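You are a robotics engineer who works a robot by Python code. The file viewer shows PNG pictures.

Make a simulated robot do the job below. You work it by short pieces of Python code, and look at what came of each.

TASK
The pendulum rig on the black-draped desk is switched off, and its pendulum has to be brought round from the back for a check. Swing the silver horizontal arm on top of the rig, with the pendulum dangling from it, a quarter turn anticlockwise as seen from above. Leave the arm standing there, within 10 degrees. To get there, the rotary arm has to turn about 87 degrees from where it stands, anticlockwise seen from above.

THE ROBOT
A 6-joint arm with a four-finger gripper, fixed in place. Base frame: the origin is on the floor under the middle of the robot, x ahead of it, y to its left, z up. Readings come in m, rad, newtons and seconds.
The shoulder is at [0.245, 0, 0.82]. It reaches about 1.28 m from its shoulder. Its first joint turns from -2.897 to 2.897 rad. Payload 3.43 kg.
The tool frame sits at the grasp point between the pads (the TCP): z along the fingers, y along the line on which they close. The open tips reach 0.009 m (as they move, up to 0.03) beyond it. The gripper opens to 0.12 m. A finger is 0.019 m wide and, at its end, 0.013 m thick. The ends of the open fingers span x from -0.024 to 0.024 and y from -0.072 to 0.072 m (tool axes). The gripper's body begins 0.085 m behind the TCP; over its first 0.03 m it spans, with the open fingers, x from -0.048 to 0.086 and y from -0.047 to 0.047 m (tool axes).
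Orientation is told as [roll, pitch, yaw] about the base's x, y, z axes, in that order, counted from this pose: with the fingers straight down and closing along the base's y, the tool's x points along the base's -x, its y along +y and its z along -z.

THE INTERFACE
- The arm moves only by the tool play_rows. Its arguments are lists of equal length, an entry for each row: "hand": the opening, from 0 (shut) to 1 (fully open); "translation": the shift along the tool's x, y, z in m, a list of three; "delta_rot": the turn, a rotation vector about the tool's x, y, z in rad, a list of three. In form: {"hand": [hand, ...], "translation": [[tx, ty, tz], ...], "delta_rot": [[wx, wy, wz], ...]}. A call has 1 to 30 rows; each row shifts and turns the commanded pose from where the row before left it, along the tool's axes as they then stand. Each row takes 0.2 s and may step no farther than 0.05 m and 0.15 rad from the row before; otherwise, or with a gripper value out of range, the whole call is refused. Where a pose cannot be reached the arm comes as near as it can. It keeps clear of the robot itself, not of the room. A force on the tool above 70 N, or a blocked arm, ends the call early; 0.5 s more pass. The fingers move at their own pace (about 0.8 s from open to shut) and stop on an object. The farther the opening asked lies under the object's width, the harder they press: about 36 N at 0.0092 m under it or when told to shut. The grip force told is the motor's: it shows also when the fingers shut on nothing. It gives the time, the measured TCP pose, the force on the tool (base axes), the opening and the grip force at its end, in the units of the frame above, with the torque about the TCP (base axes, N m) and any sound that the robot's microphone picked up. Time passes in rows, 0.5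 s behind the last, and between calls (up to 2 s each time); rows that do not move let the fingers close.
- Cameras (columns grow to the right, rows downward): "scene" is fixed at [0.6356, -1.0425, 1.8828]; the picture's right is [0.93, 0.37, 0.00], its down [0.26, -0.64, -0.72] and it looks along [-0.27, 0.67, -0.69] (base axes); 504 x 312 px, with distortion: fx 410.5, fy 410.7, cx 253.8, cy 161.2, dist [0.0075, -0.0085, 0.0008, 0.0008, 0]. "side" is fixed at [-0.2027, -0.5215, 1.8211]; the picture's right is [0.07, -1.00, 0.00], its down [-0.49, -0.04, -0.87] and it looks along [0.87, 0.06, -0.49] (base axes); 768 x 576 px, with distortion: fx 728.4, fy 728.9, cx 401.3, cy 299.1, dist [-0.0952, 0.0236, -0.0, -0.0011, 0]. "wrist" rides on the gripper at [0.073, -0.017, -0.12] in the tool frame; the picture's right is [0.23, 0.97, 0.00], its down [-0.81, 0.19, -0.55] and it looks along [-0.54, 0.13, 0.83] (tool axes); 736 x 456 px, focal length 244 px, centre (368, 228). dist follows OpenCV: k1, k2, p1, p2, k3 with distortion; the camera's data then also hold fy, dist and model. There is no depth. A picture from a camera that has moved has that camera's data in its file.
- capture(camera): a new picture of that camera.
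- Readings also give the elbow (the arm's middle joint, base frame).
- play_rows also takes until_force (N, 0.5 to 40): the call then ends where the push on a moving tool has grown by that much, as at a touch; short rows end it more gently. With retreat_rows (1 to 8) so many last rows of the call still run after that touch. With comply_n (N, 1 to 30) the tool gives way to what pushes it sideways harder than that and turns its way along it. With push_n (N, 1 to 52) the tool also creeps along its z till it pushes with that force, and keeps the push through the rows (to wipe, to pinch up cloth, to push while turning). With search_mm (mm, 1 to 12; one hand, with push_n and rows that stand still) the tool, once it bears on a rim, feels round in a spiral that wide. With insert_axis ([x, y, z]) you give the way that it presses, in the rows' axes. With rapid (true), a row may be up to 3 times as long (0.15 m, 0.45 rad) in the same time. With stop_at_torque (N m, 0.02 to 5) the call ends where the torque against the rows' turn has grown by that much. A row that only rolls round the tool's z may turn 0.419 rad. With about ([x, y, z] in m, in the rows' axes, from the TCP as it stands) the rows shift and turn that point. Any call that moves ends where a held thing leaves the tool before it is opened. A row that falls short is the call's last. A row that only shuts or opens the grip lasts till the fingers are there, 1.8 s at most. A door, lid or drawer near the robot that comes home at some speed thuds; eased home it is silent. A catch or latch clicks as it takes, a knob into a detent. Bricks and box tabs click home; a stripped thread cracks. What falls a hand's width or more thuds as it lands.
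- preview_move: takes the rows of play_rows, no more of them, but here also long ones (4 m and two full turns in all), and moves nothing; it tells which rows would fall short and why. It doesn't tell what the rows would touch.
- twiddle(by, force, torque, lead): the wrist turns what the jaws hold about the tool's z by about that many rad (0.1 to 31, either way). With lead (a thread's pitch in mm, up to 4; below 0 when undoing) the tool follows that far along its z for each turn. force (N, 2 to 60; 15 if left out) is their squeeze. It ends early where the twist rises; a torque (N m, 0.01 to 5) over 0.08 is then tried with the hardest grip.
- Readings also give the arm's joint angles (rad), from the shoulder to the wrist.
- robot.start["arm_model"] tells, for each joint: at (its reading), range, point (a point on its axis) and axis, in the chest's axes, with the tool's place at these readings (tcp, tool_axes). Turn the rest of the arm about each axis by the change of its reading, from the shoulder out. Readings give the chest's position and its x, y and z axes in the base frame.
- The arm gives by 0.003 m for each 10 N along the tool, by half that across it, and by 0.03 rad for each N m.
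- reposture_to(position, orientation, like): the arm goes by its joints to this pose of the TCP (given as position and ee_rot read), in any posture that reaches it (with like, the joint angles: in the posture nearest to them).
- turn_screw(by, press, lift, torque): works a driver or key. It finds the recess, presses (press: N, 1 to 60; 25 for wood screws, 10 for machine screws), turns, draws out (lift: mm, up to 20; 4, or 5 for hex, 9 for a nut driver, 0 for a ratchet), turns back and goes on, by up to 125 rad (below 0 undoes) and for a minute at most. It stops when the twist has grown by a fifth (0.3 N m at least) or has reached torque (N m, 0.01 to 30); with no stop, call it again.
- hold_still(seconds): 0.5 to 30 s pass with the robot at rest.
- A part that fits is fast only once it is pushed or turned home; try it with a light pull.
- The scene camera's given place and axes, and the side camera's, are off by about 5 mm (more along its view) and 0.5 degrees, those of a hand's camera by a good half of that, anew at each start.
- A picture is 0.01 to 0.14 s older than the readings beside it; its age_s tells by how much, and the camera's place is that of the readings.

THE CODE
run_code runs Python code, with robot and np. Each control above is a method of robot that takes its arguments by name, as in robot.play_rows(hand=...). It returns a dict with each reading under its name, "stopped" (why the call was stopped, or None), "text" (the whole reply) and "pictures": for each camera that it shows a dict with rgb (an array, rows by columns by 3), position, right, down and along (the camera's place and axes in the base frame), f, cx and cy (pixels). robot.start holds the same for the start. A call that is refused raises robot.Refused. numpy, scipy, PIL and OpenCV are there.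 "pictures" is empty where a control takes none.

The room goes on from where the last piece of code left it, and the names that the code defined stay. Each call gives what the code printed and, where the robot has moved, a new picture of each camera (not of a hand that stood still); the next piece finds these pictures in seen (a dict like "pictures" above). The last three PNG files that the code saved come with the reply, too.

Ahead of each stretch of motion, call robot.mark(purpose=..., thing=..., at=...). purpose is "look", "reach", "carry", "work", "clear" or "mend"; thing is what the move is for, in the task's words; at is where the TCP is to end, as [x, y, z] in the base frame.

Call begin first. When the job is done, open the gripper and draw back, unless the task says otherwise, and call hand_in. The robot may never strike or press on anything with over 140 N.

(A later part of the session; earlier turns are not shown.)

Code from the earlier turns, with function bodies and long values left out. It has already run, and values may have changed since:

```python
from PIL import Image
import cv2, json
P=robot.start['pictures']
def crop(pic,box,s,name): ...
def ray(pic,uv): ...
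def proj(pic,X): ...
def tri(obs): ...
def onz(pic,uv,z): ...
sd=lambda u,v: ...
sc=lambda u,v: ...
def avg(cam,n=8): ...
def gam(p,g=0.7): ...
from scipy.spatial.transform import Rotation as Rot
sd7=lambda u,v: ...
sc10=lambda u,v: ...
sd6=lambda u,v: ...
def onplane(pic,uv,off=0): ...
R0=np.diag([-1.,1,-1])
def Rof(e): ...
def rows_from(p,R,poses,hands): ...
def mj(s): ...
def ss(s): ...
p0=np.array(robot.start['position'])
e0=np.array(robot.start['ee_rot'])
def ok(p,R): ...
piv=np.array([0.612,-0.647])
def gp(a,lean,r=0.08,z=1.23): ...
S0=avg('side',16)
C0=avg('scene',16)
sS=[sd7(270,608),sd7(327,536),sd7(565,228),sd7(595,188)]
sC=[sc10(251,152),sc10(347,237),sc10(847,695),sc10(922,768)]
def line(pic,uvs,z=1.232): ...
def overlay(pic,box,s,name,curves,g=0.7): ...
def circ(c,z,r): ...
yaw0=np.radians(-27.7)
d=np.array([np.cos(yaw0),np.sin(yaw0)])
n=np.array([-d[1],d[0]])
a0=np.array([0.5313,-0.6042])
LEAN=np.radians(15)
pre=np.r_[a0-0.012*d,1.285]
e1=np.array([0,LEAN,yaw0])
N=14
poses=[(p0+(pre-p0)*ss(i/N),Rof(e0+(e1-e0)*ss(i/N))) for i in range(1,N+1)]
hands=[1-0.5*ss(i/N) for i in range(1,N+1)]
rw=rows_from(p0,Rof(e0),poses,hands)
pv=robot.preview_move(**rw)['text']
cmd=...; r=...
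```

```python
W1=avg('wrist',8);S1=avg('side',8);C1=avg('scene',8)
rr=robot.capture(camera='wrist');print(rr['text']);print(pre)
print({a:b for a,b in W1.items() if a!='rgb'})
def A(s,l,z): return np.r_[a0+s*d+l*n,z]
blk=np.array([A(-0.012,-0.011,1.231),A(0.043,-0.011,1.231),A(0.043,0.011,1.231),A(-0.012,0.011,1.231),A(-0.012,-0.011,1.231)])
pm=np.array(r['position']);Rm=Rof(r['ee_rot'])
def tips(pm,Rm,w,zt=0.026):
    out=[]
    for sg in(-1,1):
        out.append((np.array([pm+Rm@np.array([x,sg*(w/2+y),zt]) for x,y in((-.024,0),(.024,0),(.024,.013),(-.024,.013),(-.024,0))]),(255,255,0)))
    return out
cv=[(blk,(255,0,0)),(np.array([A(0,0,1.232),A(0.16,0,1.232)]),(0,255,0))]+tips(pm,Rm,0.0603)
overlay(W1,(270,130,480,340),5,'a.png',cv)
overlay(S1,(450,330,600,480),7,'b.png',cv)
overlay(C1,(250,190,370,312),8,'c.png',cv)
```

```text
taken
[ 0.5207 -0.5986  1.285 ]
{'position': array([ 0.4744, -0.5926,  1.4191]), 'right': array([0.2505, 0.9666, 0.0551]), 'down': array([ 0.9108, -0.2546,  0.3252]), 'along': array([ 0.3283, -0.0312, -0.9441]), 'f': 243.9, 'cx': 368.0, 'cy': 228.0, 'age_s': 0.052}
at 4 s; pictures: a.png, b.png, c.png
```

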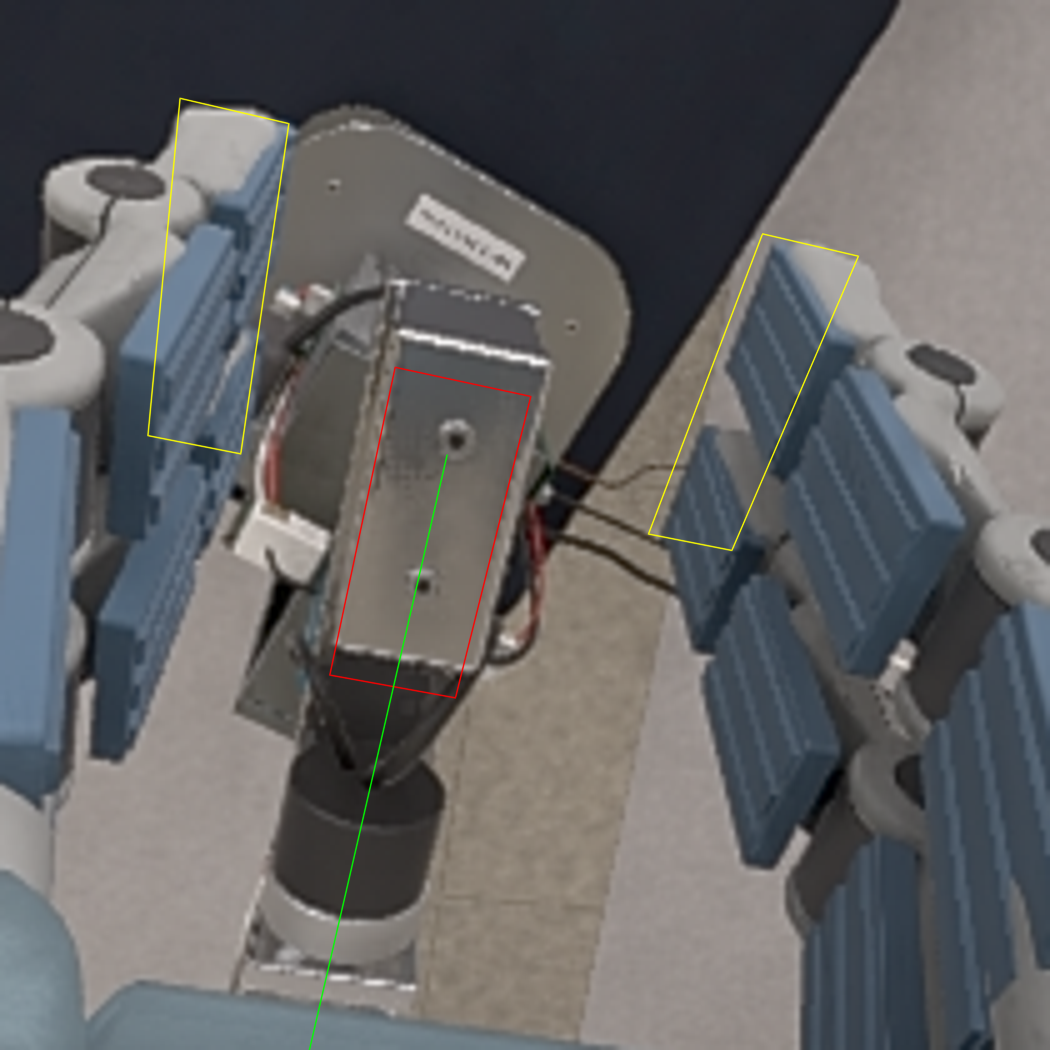

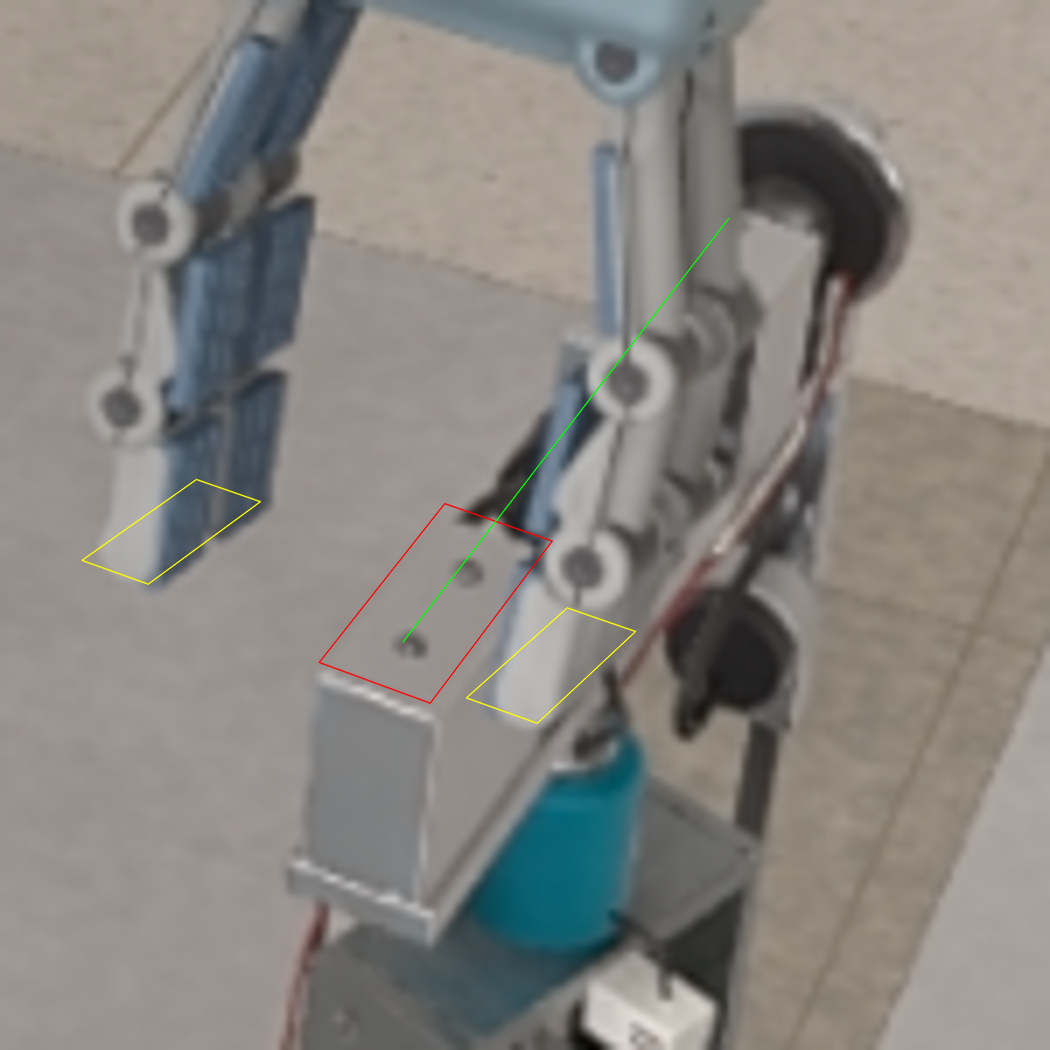

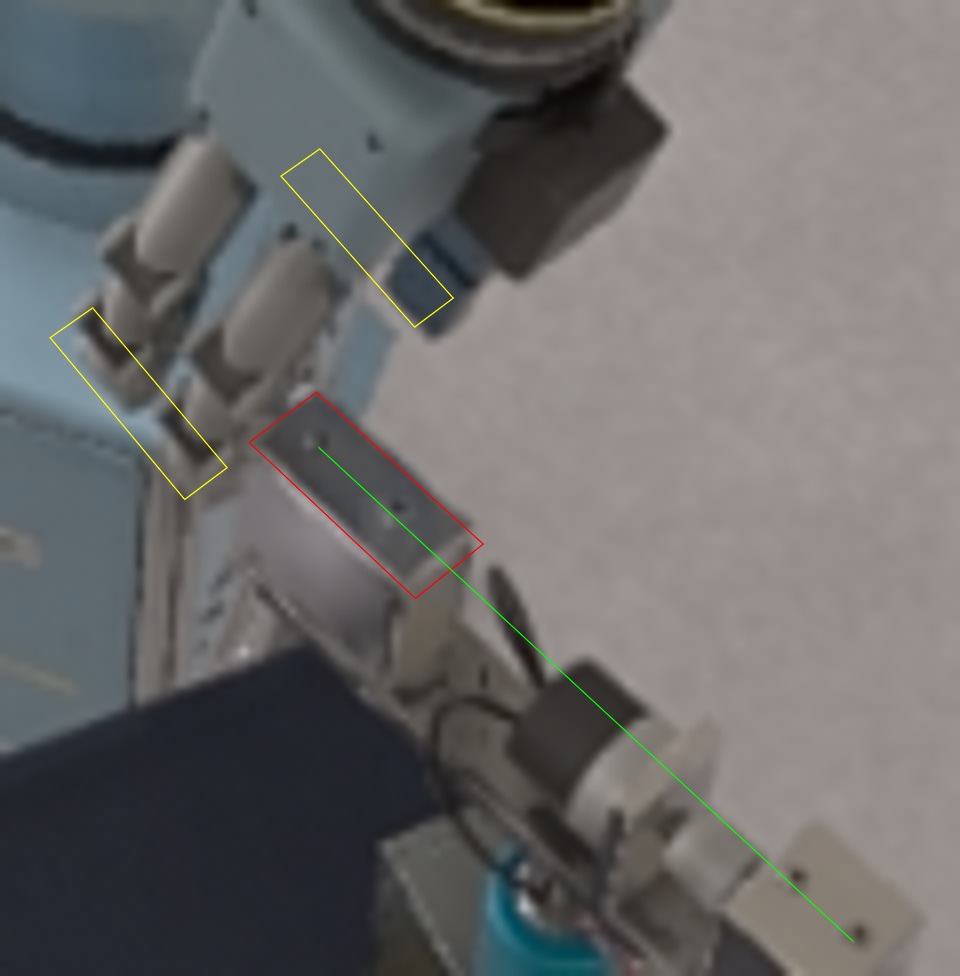

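```python
def camR(p): return np.stack([p['right'],p['down'],p['along']],1)
Rs=Rof(e0);Rtc=Rs.T@camR(P['wrist']);ttc=Rs.T@(P['wrist']['position']-p0)
def tcp_from(p):
    R=camR(p)@Rtc.T;return p['position']-R@ttc,R
pm,Rm=tcp_from(W1);print(ttc,pm,Rot.from_matrix(Rm@R0).as_euler('xyz'))
w5=lambda u,v:(270+(u+.5)/5-.5,130+(v+.5)/5-.5)
def SL(X): return np.array([(X[:2]-a0)@d,(X[:2]-a0)@n,X[2]])
for w,a,b in ((w5(455,439),sS[0],sC[0]),(w5(422,582),sS[1],sC[1]),
  (w5(399,331),sd7(293,685),sc10(152,147)),(w5(549,361),sd7(178,641),sc10(238,80)),(w5(335,649),sd7(417,522),sc10(357,337))):
    X,e=tri([(W1,w),(S0,a),(C0,b)]);print(SL(X),np.round(e,4),SL(onz(W1,w,1.231)))
for w in (w5(478,672),w5(250,965),w5(417,988),w5(386,282),w5(540,308)):print(SL(onz(W1,w,1.231)),SL(onz(W1,w,1.183)))
# finger tips in the tool frame from the wrist picture
for w in (w5(288,128),w5(773,247),w5(665,535)):
    o,v=ray(W1,w);o=Rm.T@(o-pm);v=Rm.T@v;print('tip',o+v*(0.026-o[2])/v[2])
s7=lambda u,v:(450+(u+.5)/7-.5,330+(v+.5)/7-.5)
for w in (s7(160,588),s7(272,505),s7(492,712)):
    o,v=ray(S1,w);o=Rm.T@(o-pm);v=Rm.T@v;print('tip side',o+v*(0.026-o[2])/v[2])
```

```text
[ 0.0729 -0.0158 -0.1198] [ 0.5167 -0.5973  1.2846] [-0.0041  0.2594 -0.4786]
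[-0.0012  0.0001  1.2324] [0.0018 0.0019 0.0013] [-0.0025  0.0008  1.231 ]
[0.024  0.0002 1.2323] [0.0016 0.0021 0.0016] [0.023  0.0009 1.231 ]
[-0.0156 -0.0118  1.2297] [0.0018 0.0015 0.0014] [-0.0177 -0.0115  1.231 ]
[-0.016   0.0115  1.2301] [0.0023 0.0021 0.0011] [-0.0182  0.0126  1.231 ]
[ 0.0396 -0.0117  1.23  ] [0.0012 0.0018 0.001 ] [ 0.038  -0.0109  1.231 ]
[0.0374 0.0138 1.231 ] [0.0612 0.0215 1.183 ]
[ 0.1051 -0.0142  1.231 ] [ 0.1462 -0.0137  1.183 ]
[0.1047 0.0174 1.231 ] [0.1456 0.026  1.183 ]
[-0.0248 -0.015   1.231 ] [-0.0168 -0.0147  1.183 ]
[-0.026   0.0091  1.231 ] [-0.0184  0.0156  1.183 ]
tip [ 0.0241 -0.0294  0.026 ]
tip [0.0232 0.0324 0.026 ]
tip [-0.0227  0.0328  0.026 ]
tip side [0.0263 0.0276 0.026 ]
tip side [-0.0216  0.0275  0.026 ]
tip side [ 0.0281 -0.0357  0.026 ]
at 4 s; pictures: none, as the robot has not moved
```

```python
G=A(0.016,0.0006,1.232);RG=Rof(e1)
N=7
poses=[(cmd[0]+(G-cmd[0])*ss(i/N),RG) for i in range(1,N+1)]
hands=[0.5-(0.5-0.036/0.12)*ss(i/N) for i in range(1,N+1)]
rw=rows_from(cmd[0],cmd[1],poses,hands)
pv=robot.preview_move(**rw)['text'];print(pv)
if 'every row' in pv:
    robot.mark(purpose='reach',thing='silver horizontal arm of the pendulum rig',at=G.tolist())
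    r=robot.play_rows(**rw);print(r['text']);cmd=poses[-1];print(G,SL(np.array(r['position'])))
    W2=avg('wrist',4);S2=avg('side',4);C2=avg('scene',4)
    blk=np.array([A(-0.017,-0.0117,1.231),A(0.039,-0.0117,1.231),A(0.039,0.0117,1.231),A(-0.017,0.0117,1.231),A(-0.017,-0.0117,1.231)])
    cv=[(blk,(255,0,0)),(np.array([A(0,0,1.232),A(0.16,0,1.232)]),(0,255,0))]
    overlay(W2,(270,130,480,340),5,'a.png',cv)
    overlay(S2,(450,330,600,480),6,'b.png',cv)
    overlay(C2,(250,190,370,312),7,'c.png',cv)
```

```text
every row is in reach
t: 5.5
position: [0.5436, -0.6112, 1.2321]
ee_rot: [-0.003, 0.261, -0.48]
ft_force: [-0.4, -0.7, -0.5]
moment: [-0.02, 0.02, -0.01]
width: 0.0376
gripper_force: 0.1
joint angles: [1.087, 0.492, 0.0, 1.059, -0.141, 1.778, -0.625]
elbow: [0.3564, -0.2065, 1.2593]
joints allow a turn about the tool's z of: [3.491, -2.269]
chest position: [0.2565, 0.0008, 0.8169]
chest axes: [[0.9999, 0.0001, -0.0133], [-0.0001, 1.0, 0.0001], [0.0133, -0.0001, 0.9999]]
[ 0.5457 -0.6111  1.232 ] [ 0.0141 -0.0005  1.2321]
at 6 s; pictures: scene, wrist, side, a.png, b.png, c.png
```

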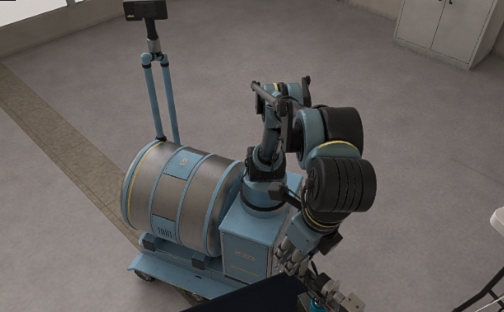

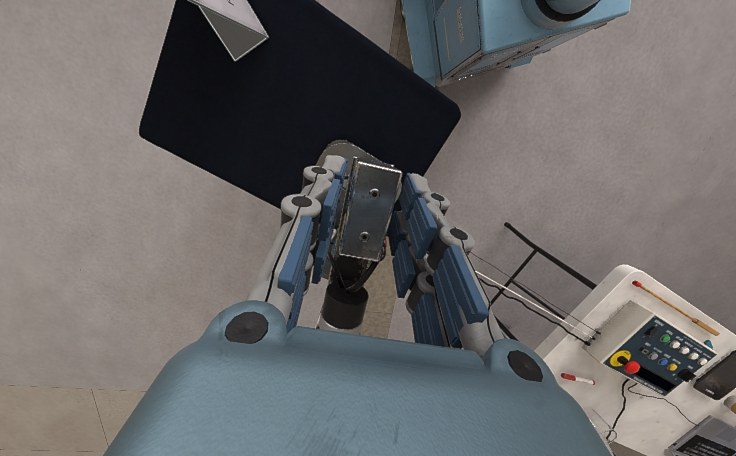

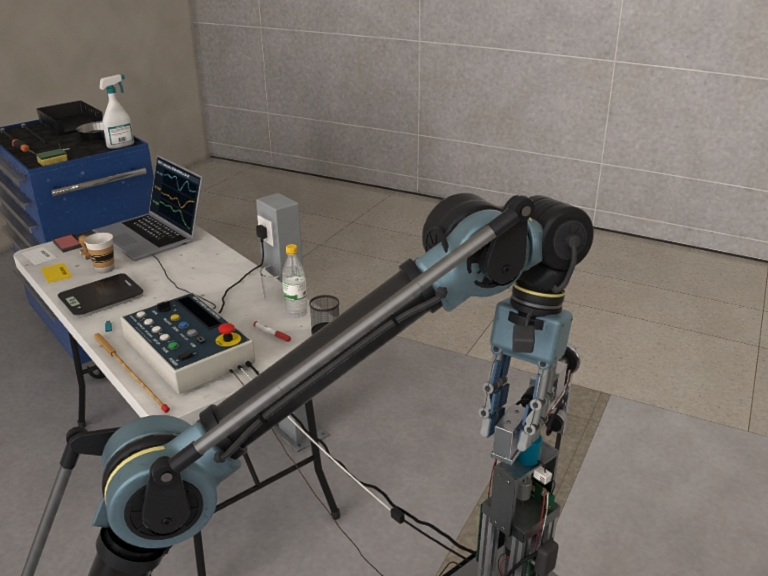

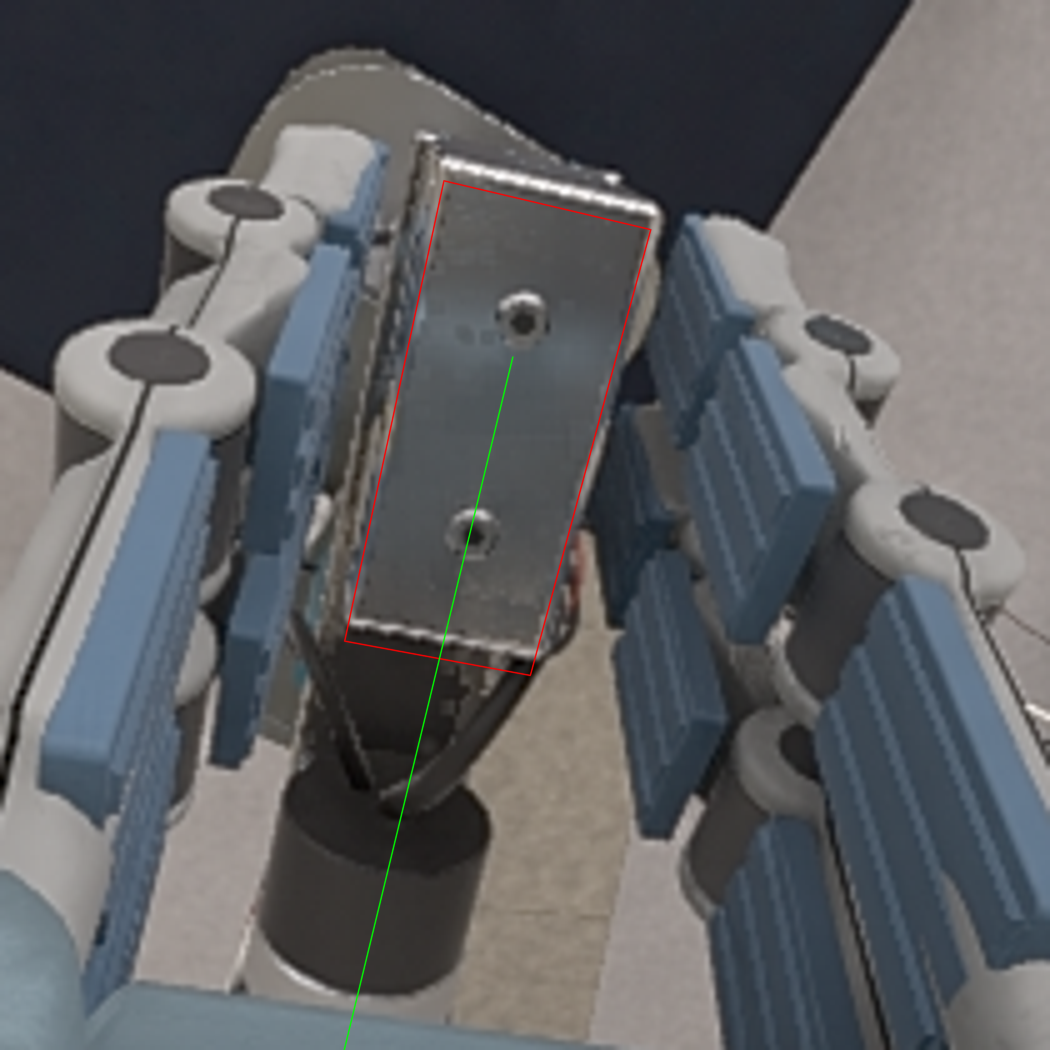

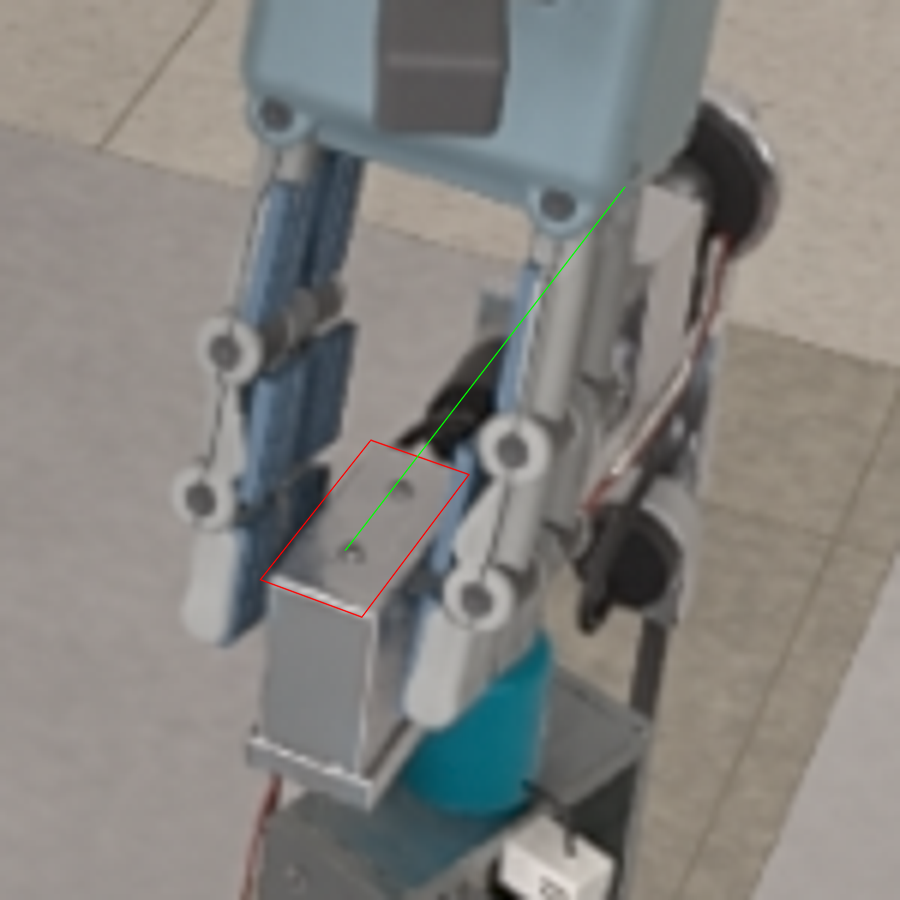

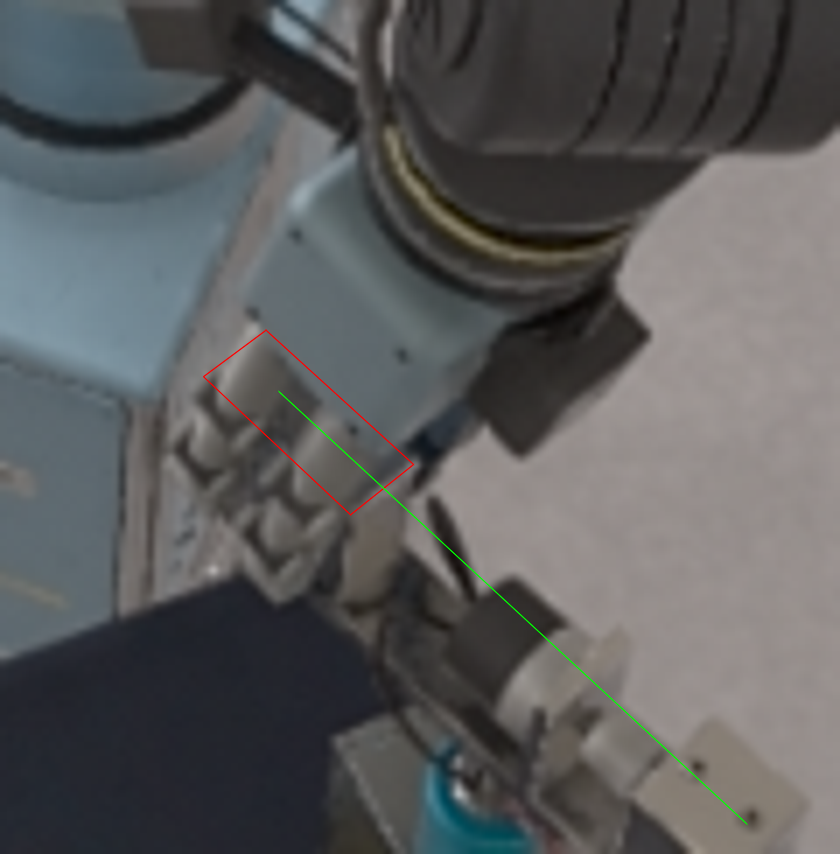

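```python
for w,w_ in ((w5(523,321),w5(455,439)),(w5(473,534),w5(422,582))):
    print(SL(onz(W2,w,1.232)),SL(tri([(W2,w),(W1,w_)])[0]))
cs=[SL(onz(W2,w,1.230)) for w in (w5(439,155),w5(662,208),w5(348,622),w5(539,655))]
print(cs);bw=((cs[1][1]-cs[0][1])+(cs[3][1]-cs[2][1]))/2;print(bw)
HG=(min(bw,0.0245)-0.0015)/0.12
robot.mark(purpose='reach',thing='silver horizontal arm of the pendulum rig',at=r['position'])
Z=[0,0,0]
r=robot.play_rows(hand=[0.031/0.12,0.027/0.12,HG,HG,HG],translation=[Z]*5,delta_rot=[Z]*5);print(HG*0.12,r['text'])
W3=avg('wrist',4)
overlay(W3,(270,130,480,340),5,'a.png',cv)
```

```text
[-0.0041  0.0002  1.232 ] [-0.0056 -0.0005  1.2413]
[0.0218 0.0004 1.232 ] [0.0201 0.     1.2373]
[array([-0.0194, -0.0127,  1.23  ]), array([-0.0194,  0.0126,  1.23  ]), array([ 0.0369, -0.0117,  1.23  ]), array([0.0366, 0.0124, 1.23  ])]
0.02466443955360329
0.023 t: 7.4
position: [0.5433, -0.6113, 1.2319]
ee_rot: [-0.003, 0.26, -0.485]
ft_force: [-2.1, 0.0, 1.0]
mean force: [-0.43, -0.75, 0.08]
moment: [-0.06, 0.07, -0.08]
width: 0.0253
gripper_force: 5.5
joint angles: [1.089, 0.492, 0.0, 1.059, -0.14, 1.778, -0.62]
elbow: [0.3564, -0.2065, 1.2593]
joints allow a turn about the tool's z of: [3.491, -2.269]
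chest position: [0.2564, 0.0008, 0.817]
chest axes: [[0.9999, 0.0001, -0.0132], [-0.0001, 1.0, 0.0001], [0.0132, -0.0001, 0.9999]]
at 7 s; pictures: scene, wrist, side, a.png
```

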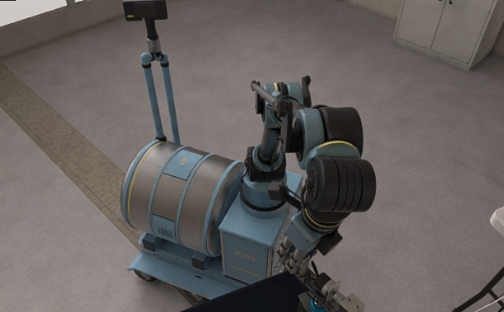

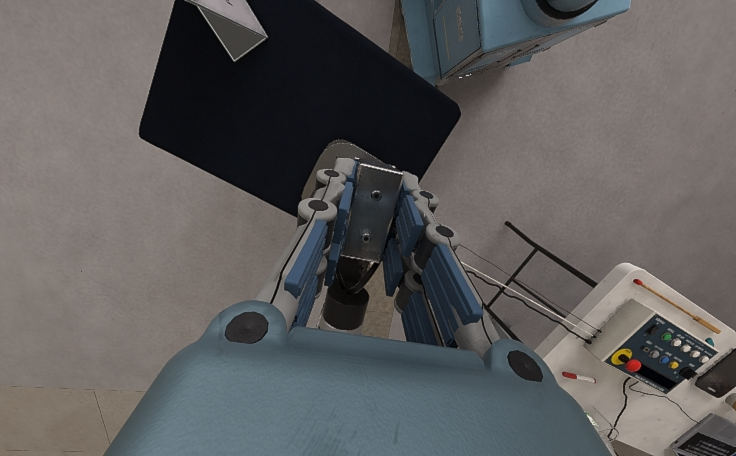

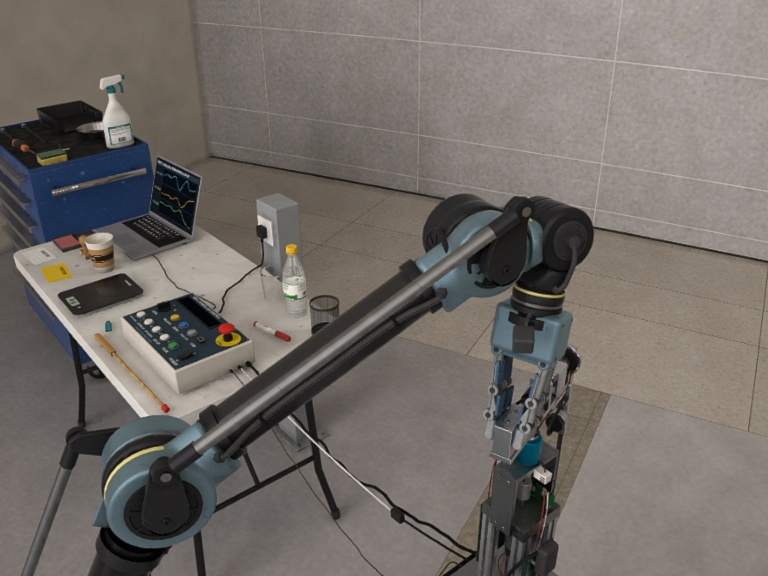

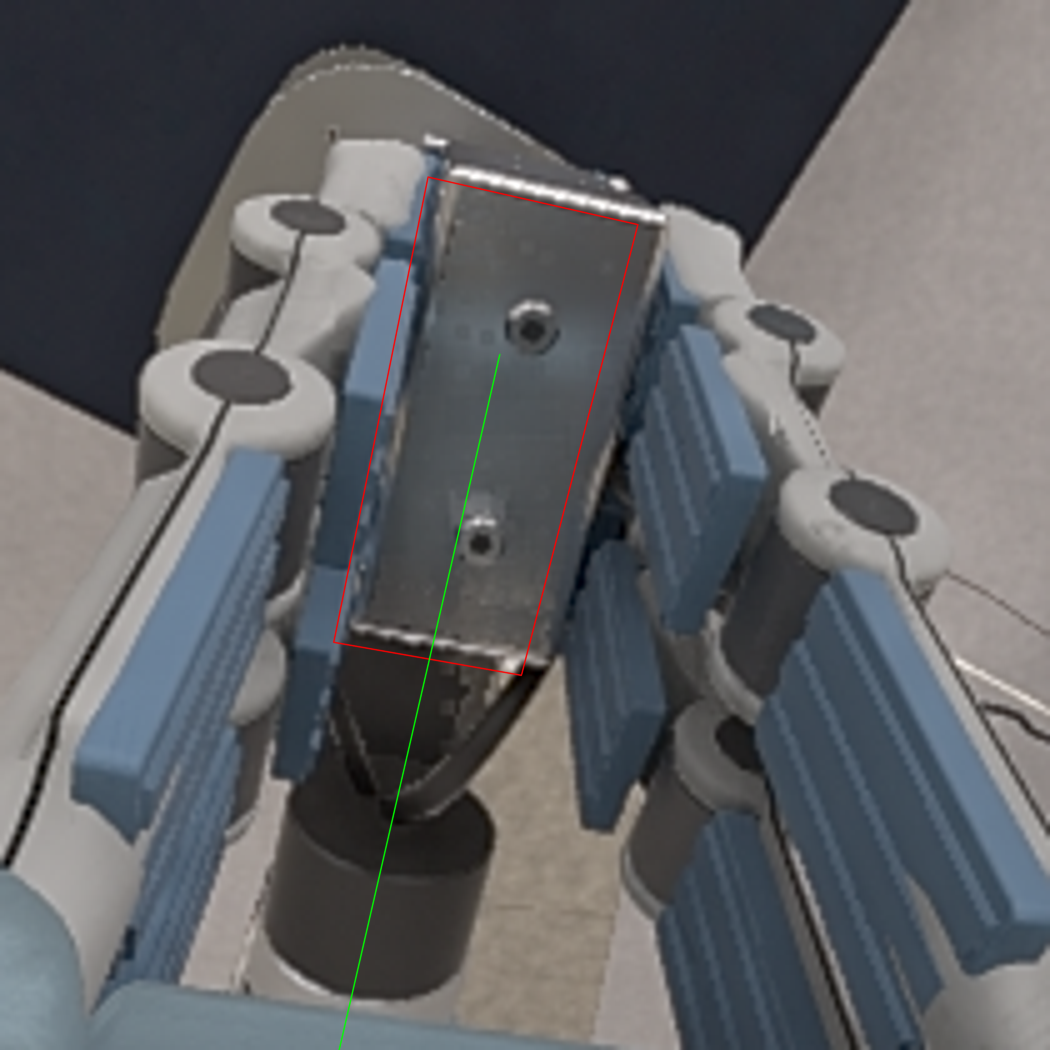

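```python
pg=np.array(r['position']);PIV=np.r_[pg[:2]+0.0725*d+0.0003*n,pg[2]]
def arc(a,pg=pg,PIV=PIV,R=RG):
    Q=Rot.from_euler('z',a,degrees=True).as_matrix();return PIV+Q@(pg-PIV),Q@R
full=[arc(87*i/20) for i in range(1,21)]
print(robot.preview_move(**rows_from(pg,RG,full+[(full[-1][0]+[0,0,0.015],full[-1][1])],[HG]*21))['text'],PIV)
N=14
poses=[arc(32*ss(i/N)) for i in range(1,N+1)]
robot.mark(purpose='work',thing='silver horizontal arm of the pendulum rig',at=full[-1][0].tolist())
r=robot.play_rows(**rows_from(pg,RG,poses,[HG]*N),until_force=8);print(r['text']);print(poses[-1][0],np.degrees(r['ee_rot']))
W4=avg('wrist',4);S4=avg('side',4)
crop(gam(W4),(270,110,480,340),4,'a.png');crop(gam(S4),(440,320,640,576),4,'b.png')
```

```text
every row is in reach [ 0.6076 -0.6447  1.2319]
t: 10.7
position: [0.535, -0.6483, 1.2338]
ee_rot: [0.004, 0.265, 0.076]
ft_force: [-2.0, -1.7, -0.7]
moment: [-0.06, 0.1, -0.08]
width: 0.0253
gripper_force: 5.7
joint angles: [1.094, 0.511, 0.0, 1.047, -0.23, 1.669, -1.182]
elbow: [0.3554, -0.2158, 1.2548]
joints allow a turn about the tool's z of: [4.014, -1.745]
chest position: [0.2564, 0.0007, 0.817]
chest axes: [[0.9999, 0.0001, -0.0132], [-0.0001, 1.0, 0.0001], [0.0132, -0.0001, 0.9999]]
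[ 0.5354 -0.6505  1.2319] [ 0.2292 15.1834  4.3545]
at 11 s; pictures: scene, wrist, side, a.png, b.png
```

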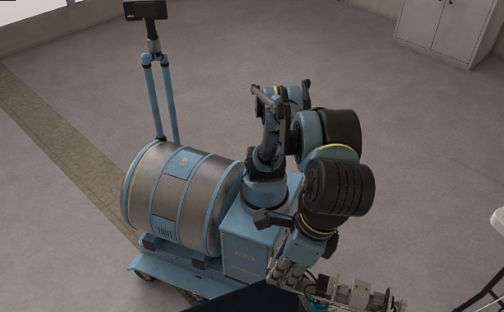

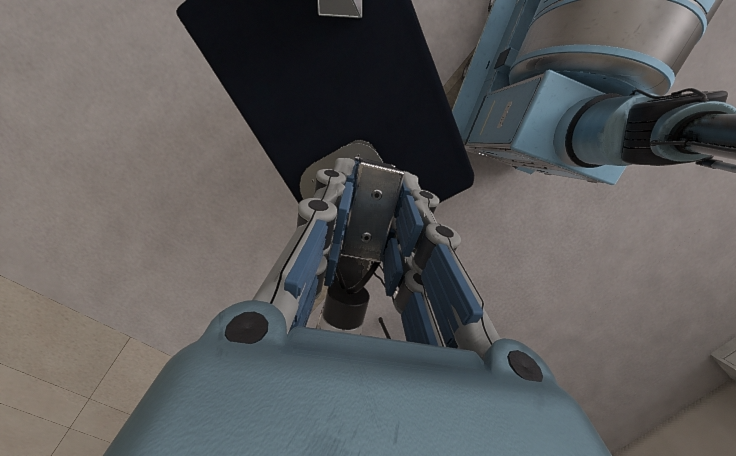

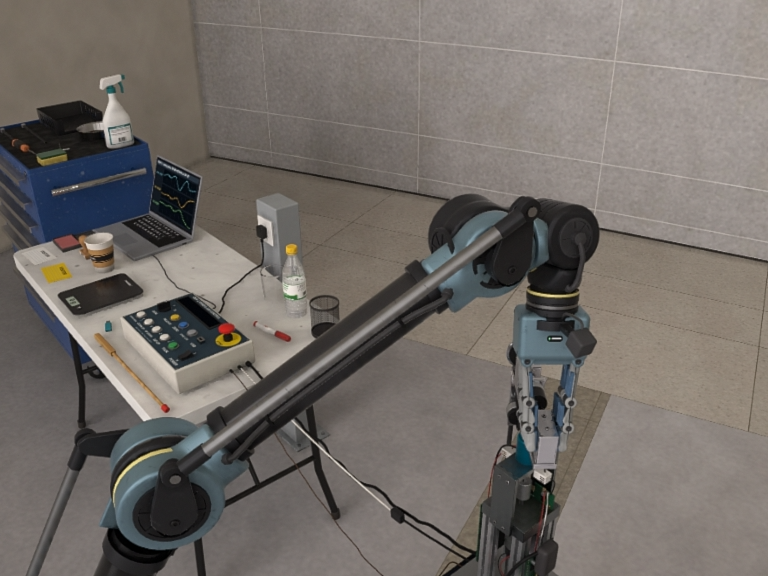

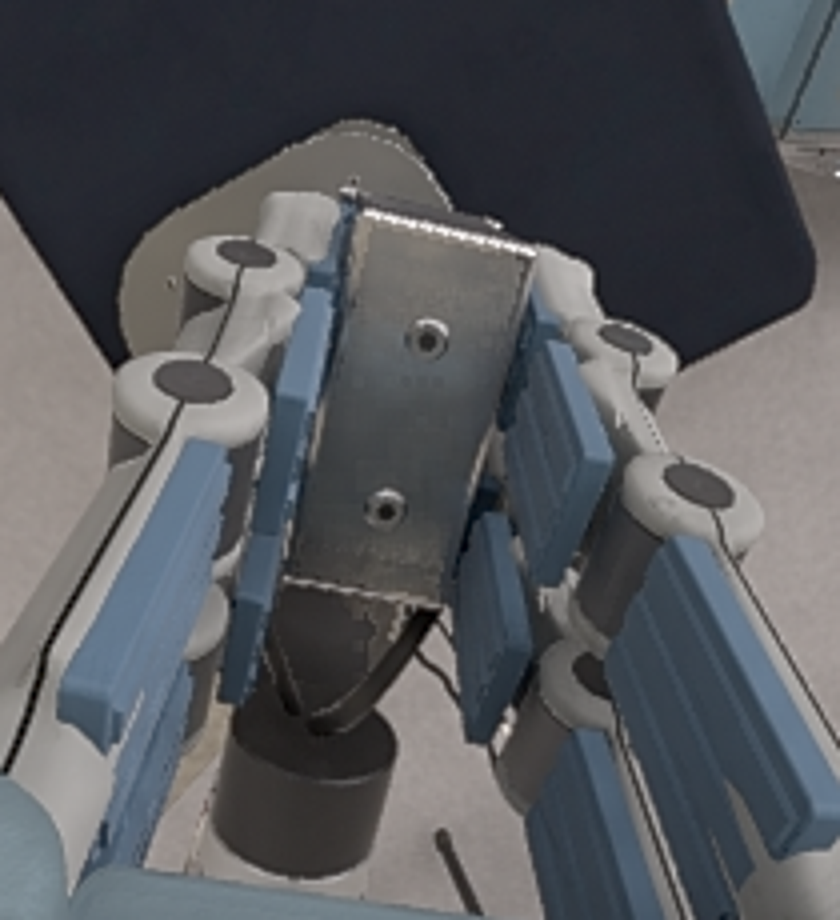

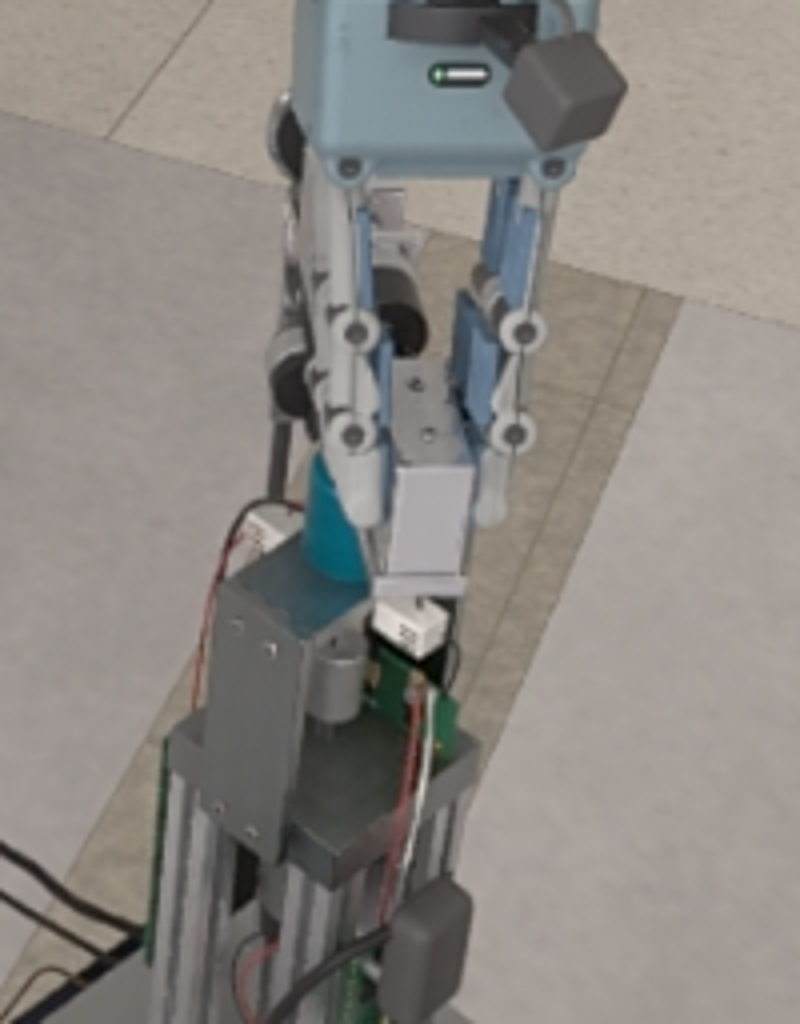

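```python
N=22
st=arc(32)
poses=[arc(32+55.5*ss(i/N)) for i in range(1,N+1)]
robot.mark(purpose='work',thing='silver horizontal arm of the pendulum rig',at=poses[-1][0].tolist())
r=robot.play_rows(**rows_from(st[0],st[1],poses,[HG]*N),until_force=8);print(r['text']);print(poses[-1][0],np.degrees(r['ee_rot']))
W5=avg('wrist',4);S5=avg('side',4);C5=avg('scene',4)
crop(gam(W5),(270,110,480,340),4,'a.png');crop(gam(S5),(420,300,640,576),4,'b.png');crop(gam(C5),(240,190,400,312),6,'c.png')
```

```text
t: 15.4
position: [0.5712, -0.7053, 1.2316]
ee_rot: [0.004, 0.264, 1.041]
ft_force: [-1.0, -3.3, 0.2]
moment: [-0.07, 0.0, -0.01]
width: 0.0253
gripper_force: 5.6
joint angles: [1.089, 0.538, 0.0, 1.031, -0.216, 1.428, -2.115]
elbow: [0.3613, -0.2245, 1.2496]
joints allow a turn about the tool's z of: [5.061, -0.873]
chest position: [0.2564, 0.0007, 0.817]
chest axes: [[0.9999, 0.0001, -0.0132], [-0.0001, 1.0, 0.0002], [0.0132, -0.0002, 0.9999]]
[ 0.5714 -0.7075  1.2319] [ 0.2292 15.1261 59.6449]
at 15 s; pictures: scene, wrist, side, a.png, b.png, c.png
```

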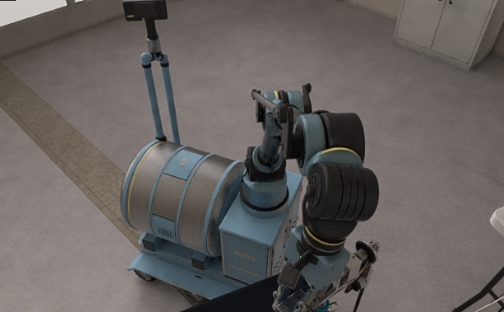

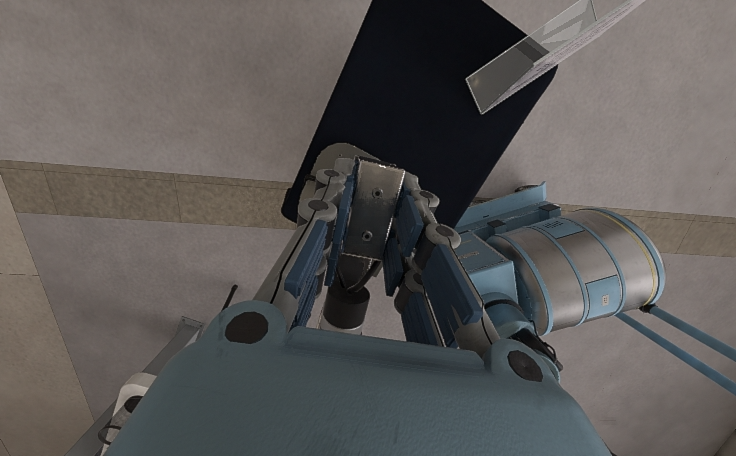

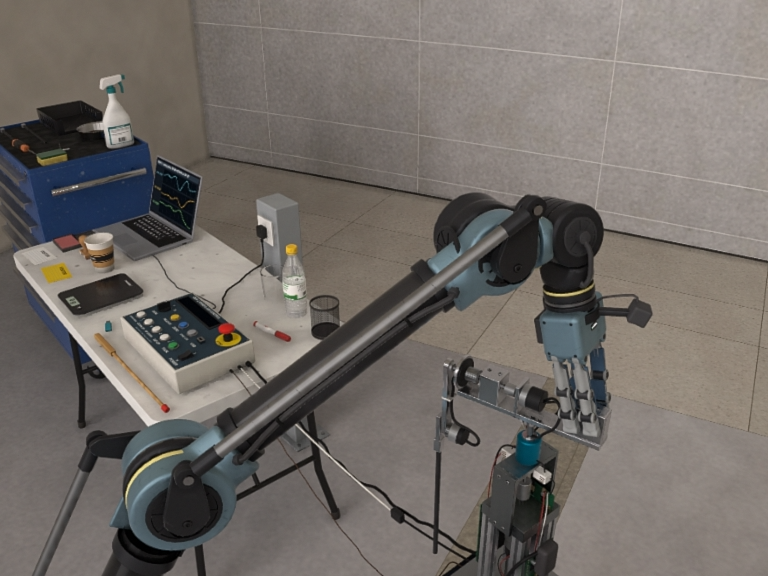

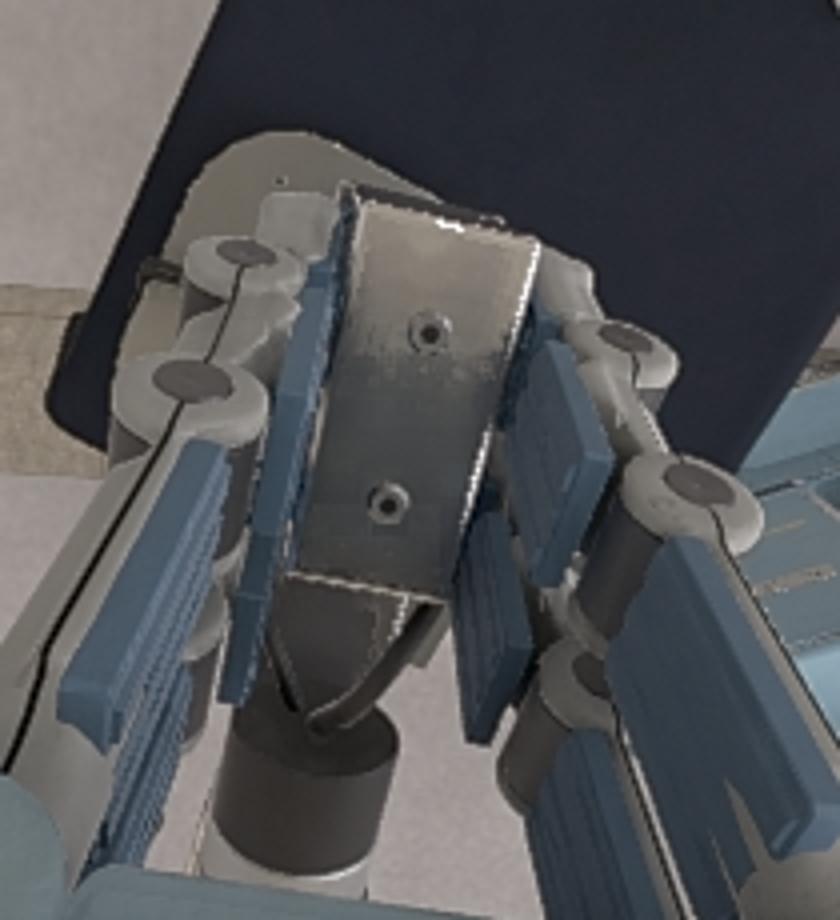

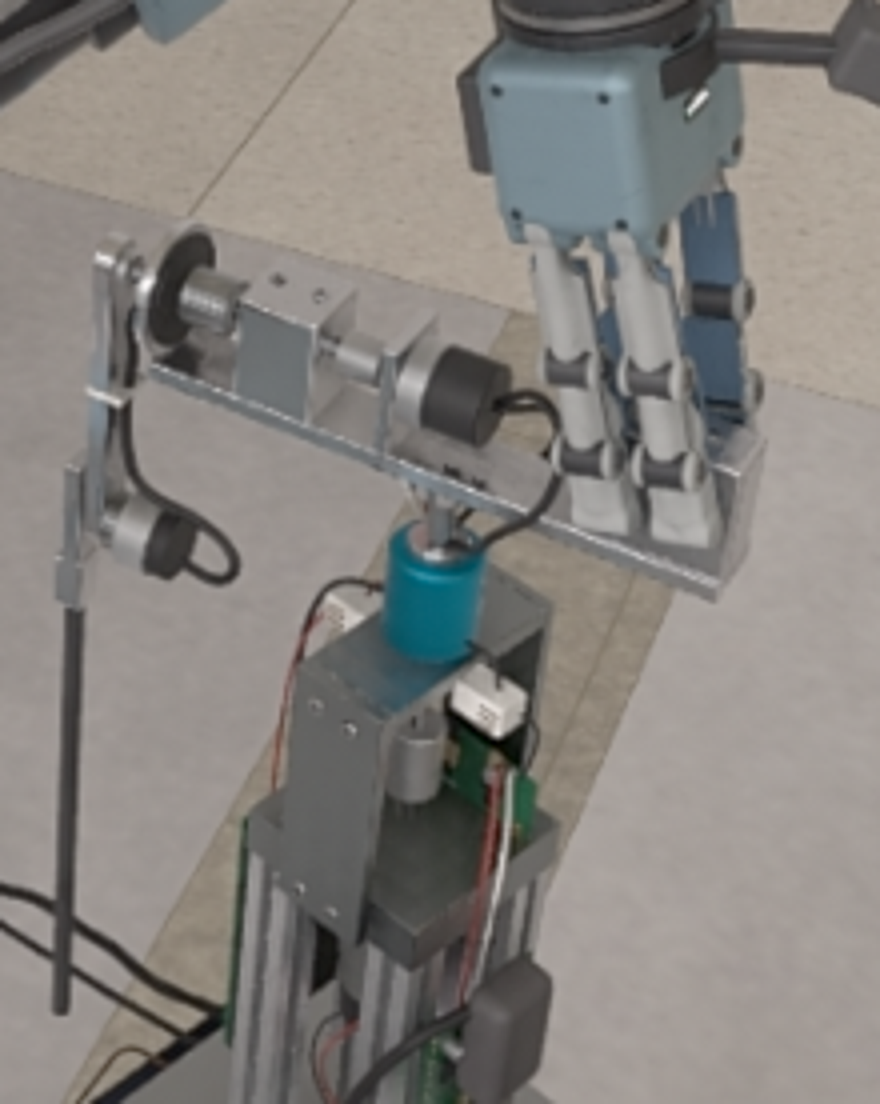

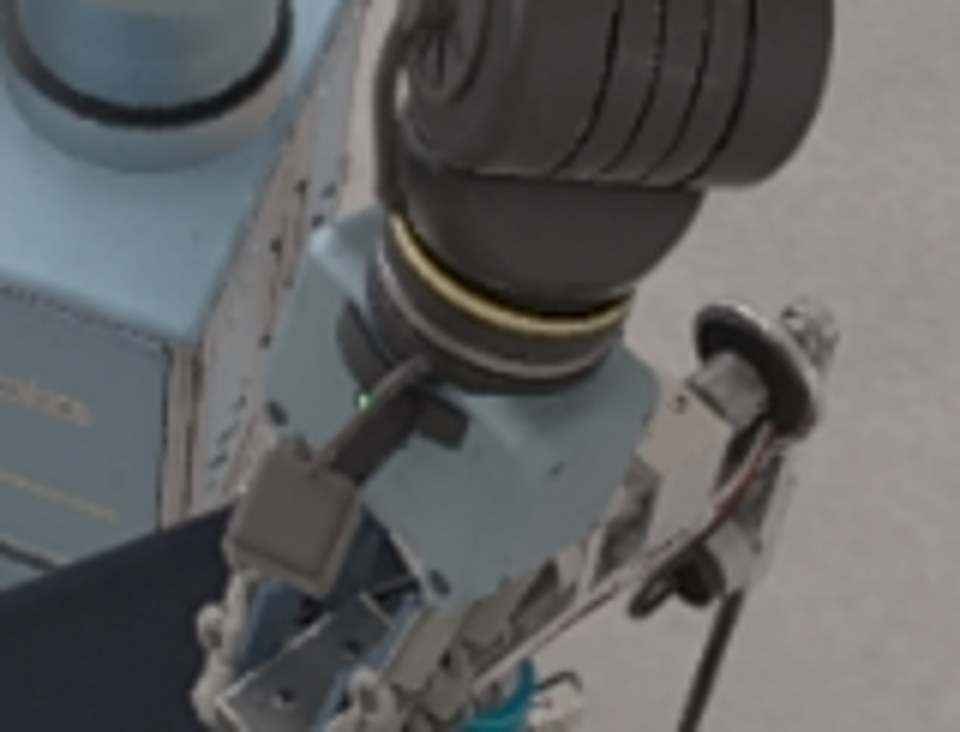

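```python
s4=lambda u,v:(420+(u+.5)/4-.5,300+(v+.5)/4-.5)
c6=lambda u,v:(240+(u+.5)/6-.5,190+(v+.5)/6-.5)
X,c,dd=line(C5,[c6(281,697),c6(351,647),c6(679,403)]);print(X,np.degrees(np.arctan2(dd[1],dd[0]))+27.54)
print(onz(S5,s4(320,295),1.232),onz(S5,s4(279,280),1.232))
def stretch(p,R):
    w=p-0.243*R[:,2]-np.array([0.2456,0.0008,0.8205]);h=np.hypot(w[0],w[1])-0.1
    return np.hypot(h,w[2])
print('limit',stretch(*tcp_from(W1)))
pe,Re=arc(87.5);ye=yaw0+np.radians(87.5)
END=np.array([0.44,-0.54,1.37])
cl=lambda x:min(1,max(0,x))
poses=[];hands=[]
N=22
for i in range(1,N+1):
    u=ss(cl((i-4)/8));v=ss(cl((i-10)/12))
    top=pe+[0,0,0.045]
    p=pe+(top-pe)*u+(END-top)*v
    poses.append((p,Rof([0,LEAN+np.radians(12)*u,ye])))
    hands.append([0.0265,0.030,0.036,0.048,0.066,0.09,0.11][i-1]/0.12 if i<=7 else 1.0)
for (p,R),h in zip(poses,hands):
    zt=0.009 if h==1 else 0.03
    print(p,round(h,2),round(stretch(p,R),4),round((p+R@[-0.024,0,zt])[2],3))
rw=rows_from(pe,Re,poses,hands);print(robot.preview_move(**rw)['text'])
```

```text
[[ 0.5644 -0.7196]
 [ 0.578  -0.6981]
 [ 0.647  -0.5841]] 86.22038101532684
[ 0.6363 -0.5994  1.232 ] [ 0.6445 -0.5854  1.232 ]
limit 0.925176488857428
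[ 0.5714 -0.7075  1.2319] 0.22 0.9132 1.197
[ 0.5714 -0.7075  1.2319] 0.25 0.9132 1.197
[ 0.5714 -0.7075  1.2319] 0.3 0.9132 1.197
[ 0.5714 -0.7075  1.2319] 0.4 0.9132 1.197
[ 0.5714 -0.7075  1.2338] 0.55 0.9134 1.199
[ 0.5714 -0.7075  1.2389] 0.75 0.9139 1.203
[ 0.5714 -0.7075  1.2461] 0.92 0.9145 1.21
[ 0.5714 -0.7075  1.2544] 1.0 0.9151 1.237
[ 0.5714 -0.7075  1.2627] 1.0 0.9156 1.245
[ 0.5714 -0.7075  1.2699] 1.0 0.916 1.252
[ 0.5688 -0.7042  1.2768] 1.0 0.9147 1.258
[ 0.5617 -0.6951  1.2838] 1.0 0.9109 1.265
[ 0.5509 -0.6814  1.2914] 1.0 0.9052 1.273
[ 0.5373 -0.6641  1.301 ] 1.0 0.8986 1.282
[ 0.522  -0.6445  1.3119] 1.0 0.8918 1.293
[ 0.5057 -0.6238  1.3235] 1.0 0.8855 1.305
[ 0.4894 -0.603   1.335 ] 1.0 0.8801 1.316
[ 0.4741 -0.5834  1.3459] 1.0 0.8758 1.327
[ 0.4605 -0.5662  1.3555] 1.0 0.8727 1.337
[ 0.4497 -0.5524  1.3631] 1.0 0.8707 1.344
[ 0.4426 -0.5433  1.3682] 1.0 0.8696 1.349
[ 0.44 -0.54  1.37] 1.0 0.8692 1.351
every row is in reach
at 15 s; pictures: scene, wrist, side
```

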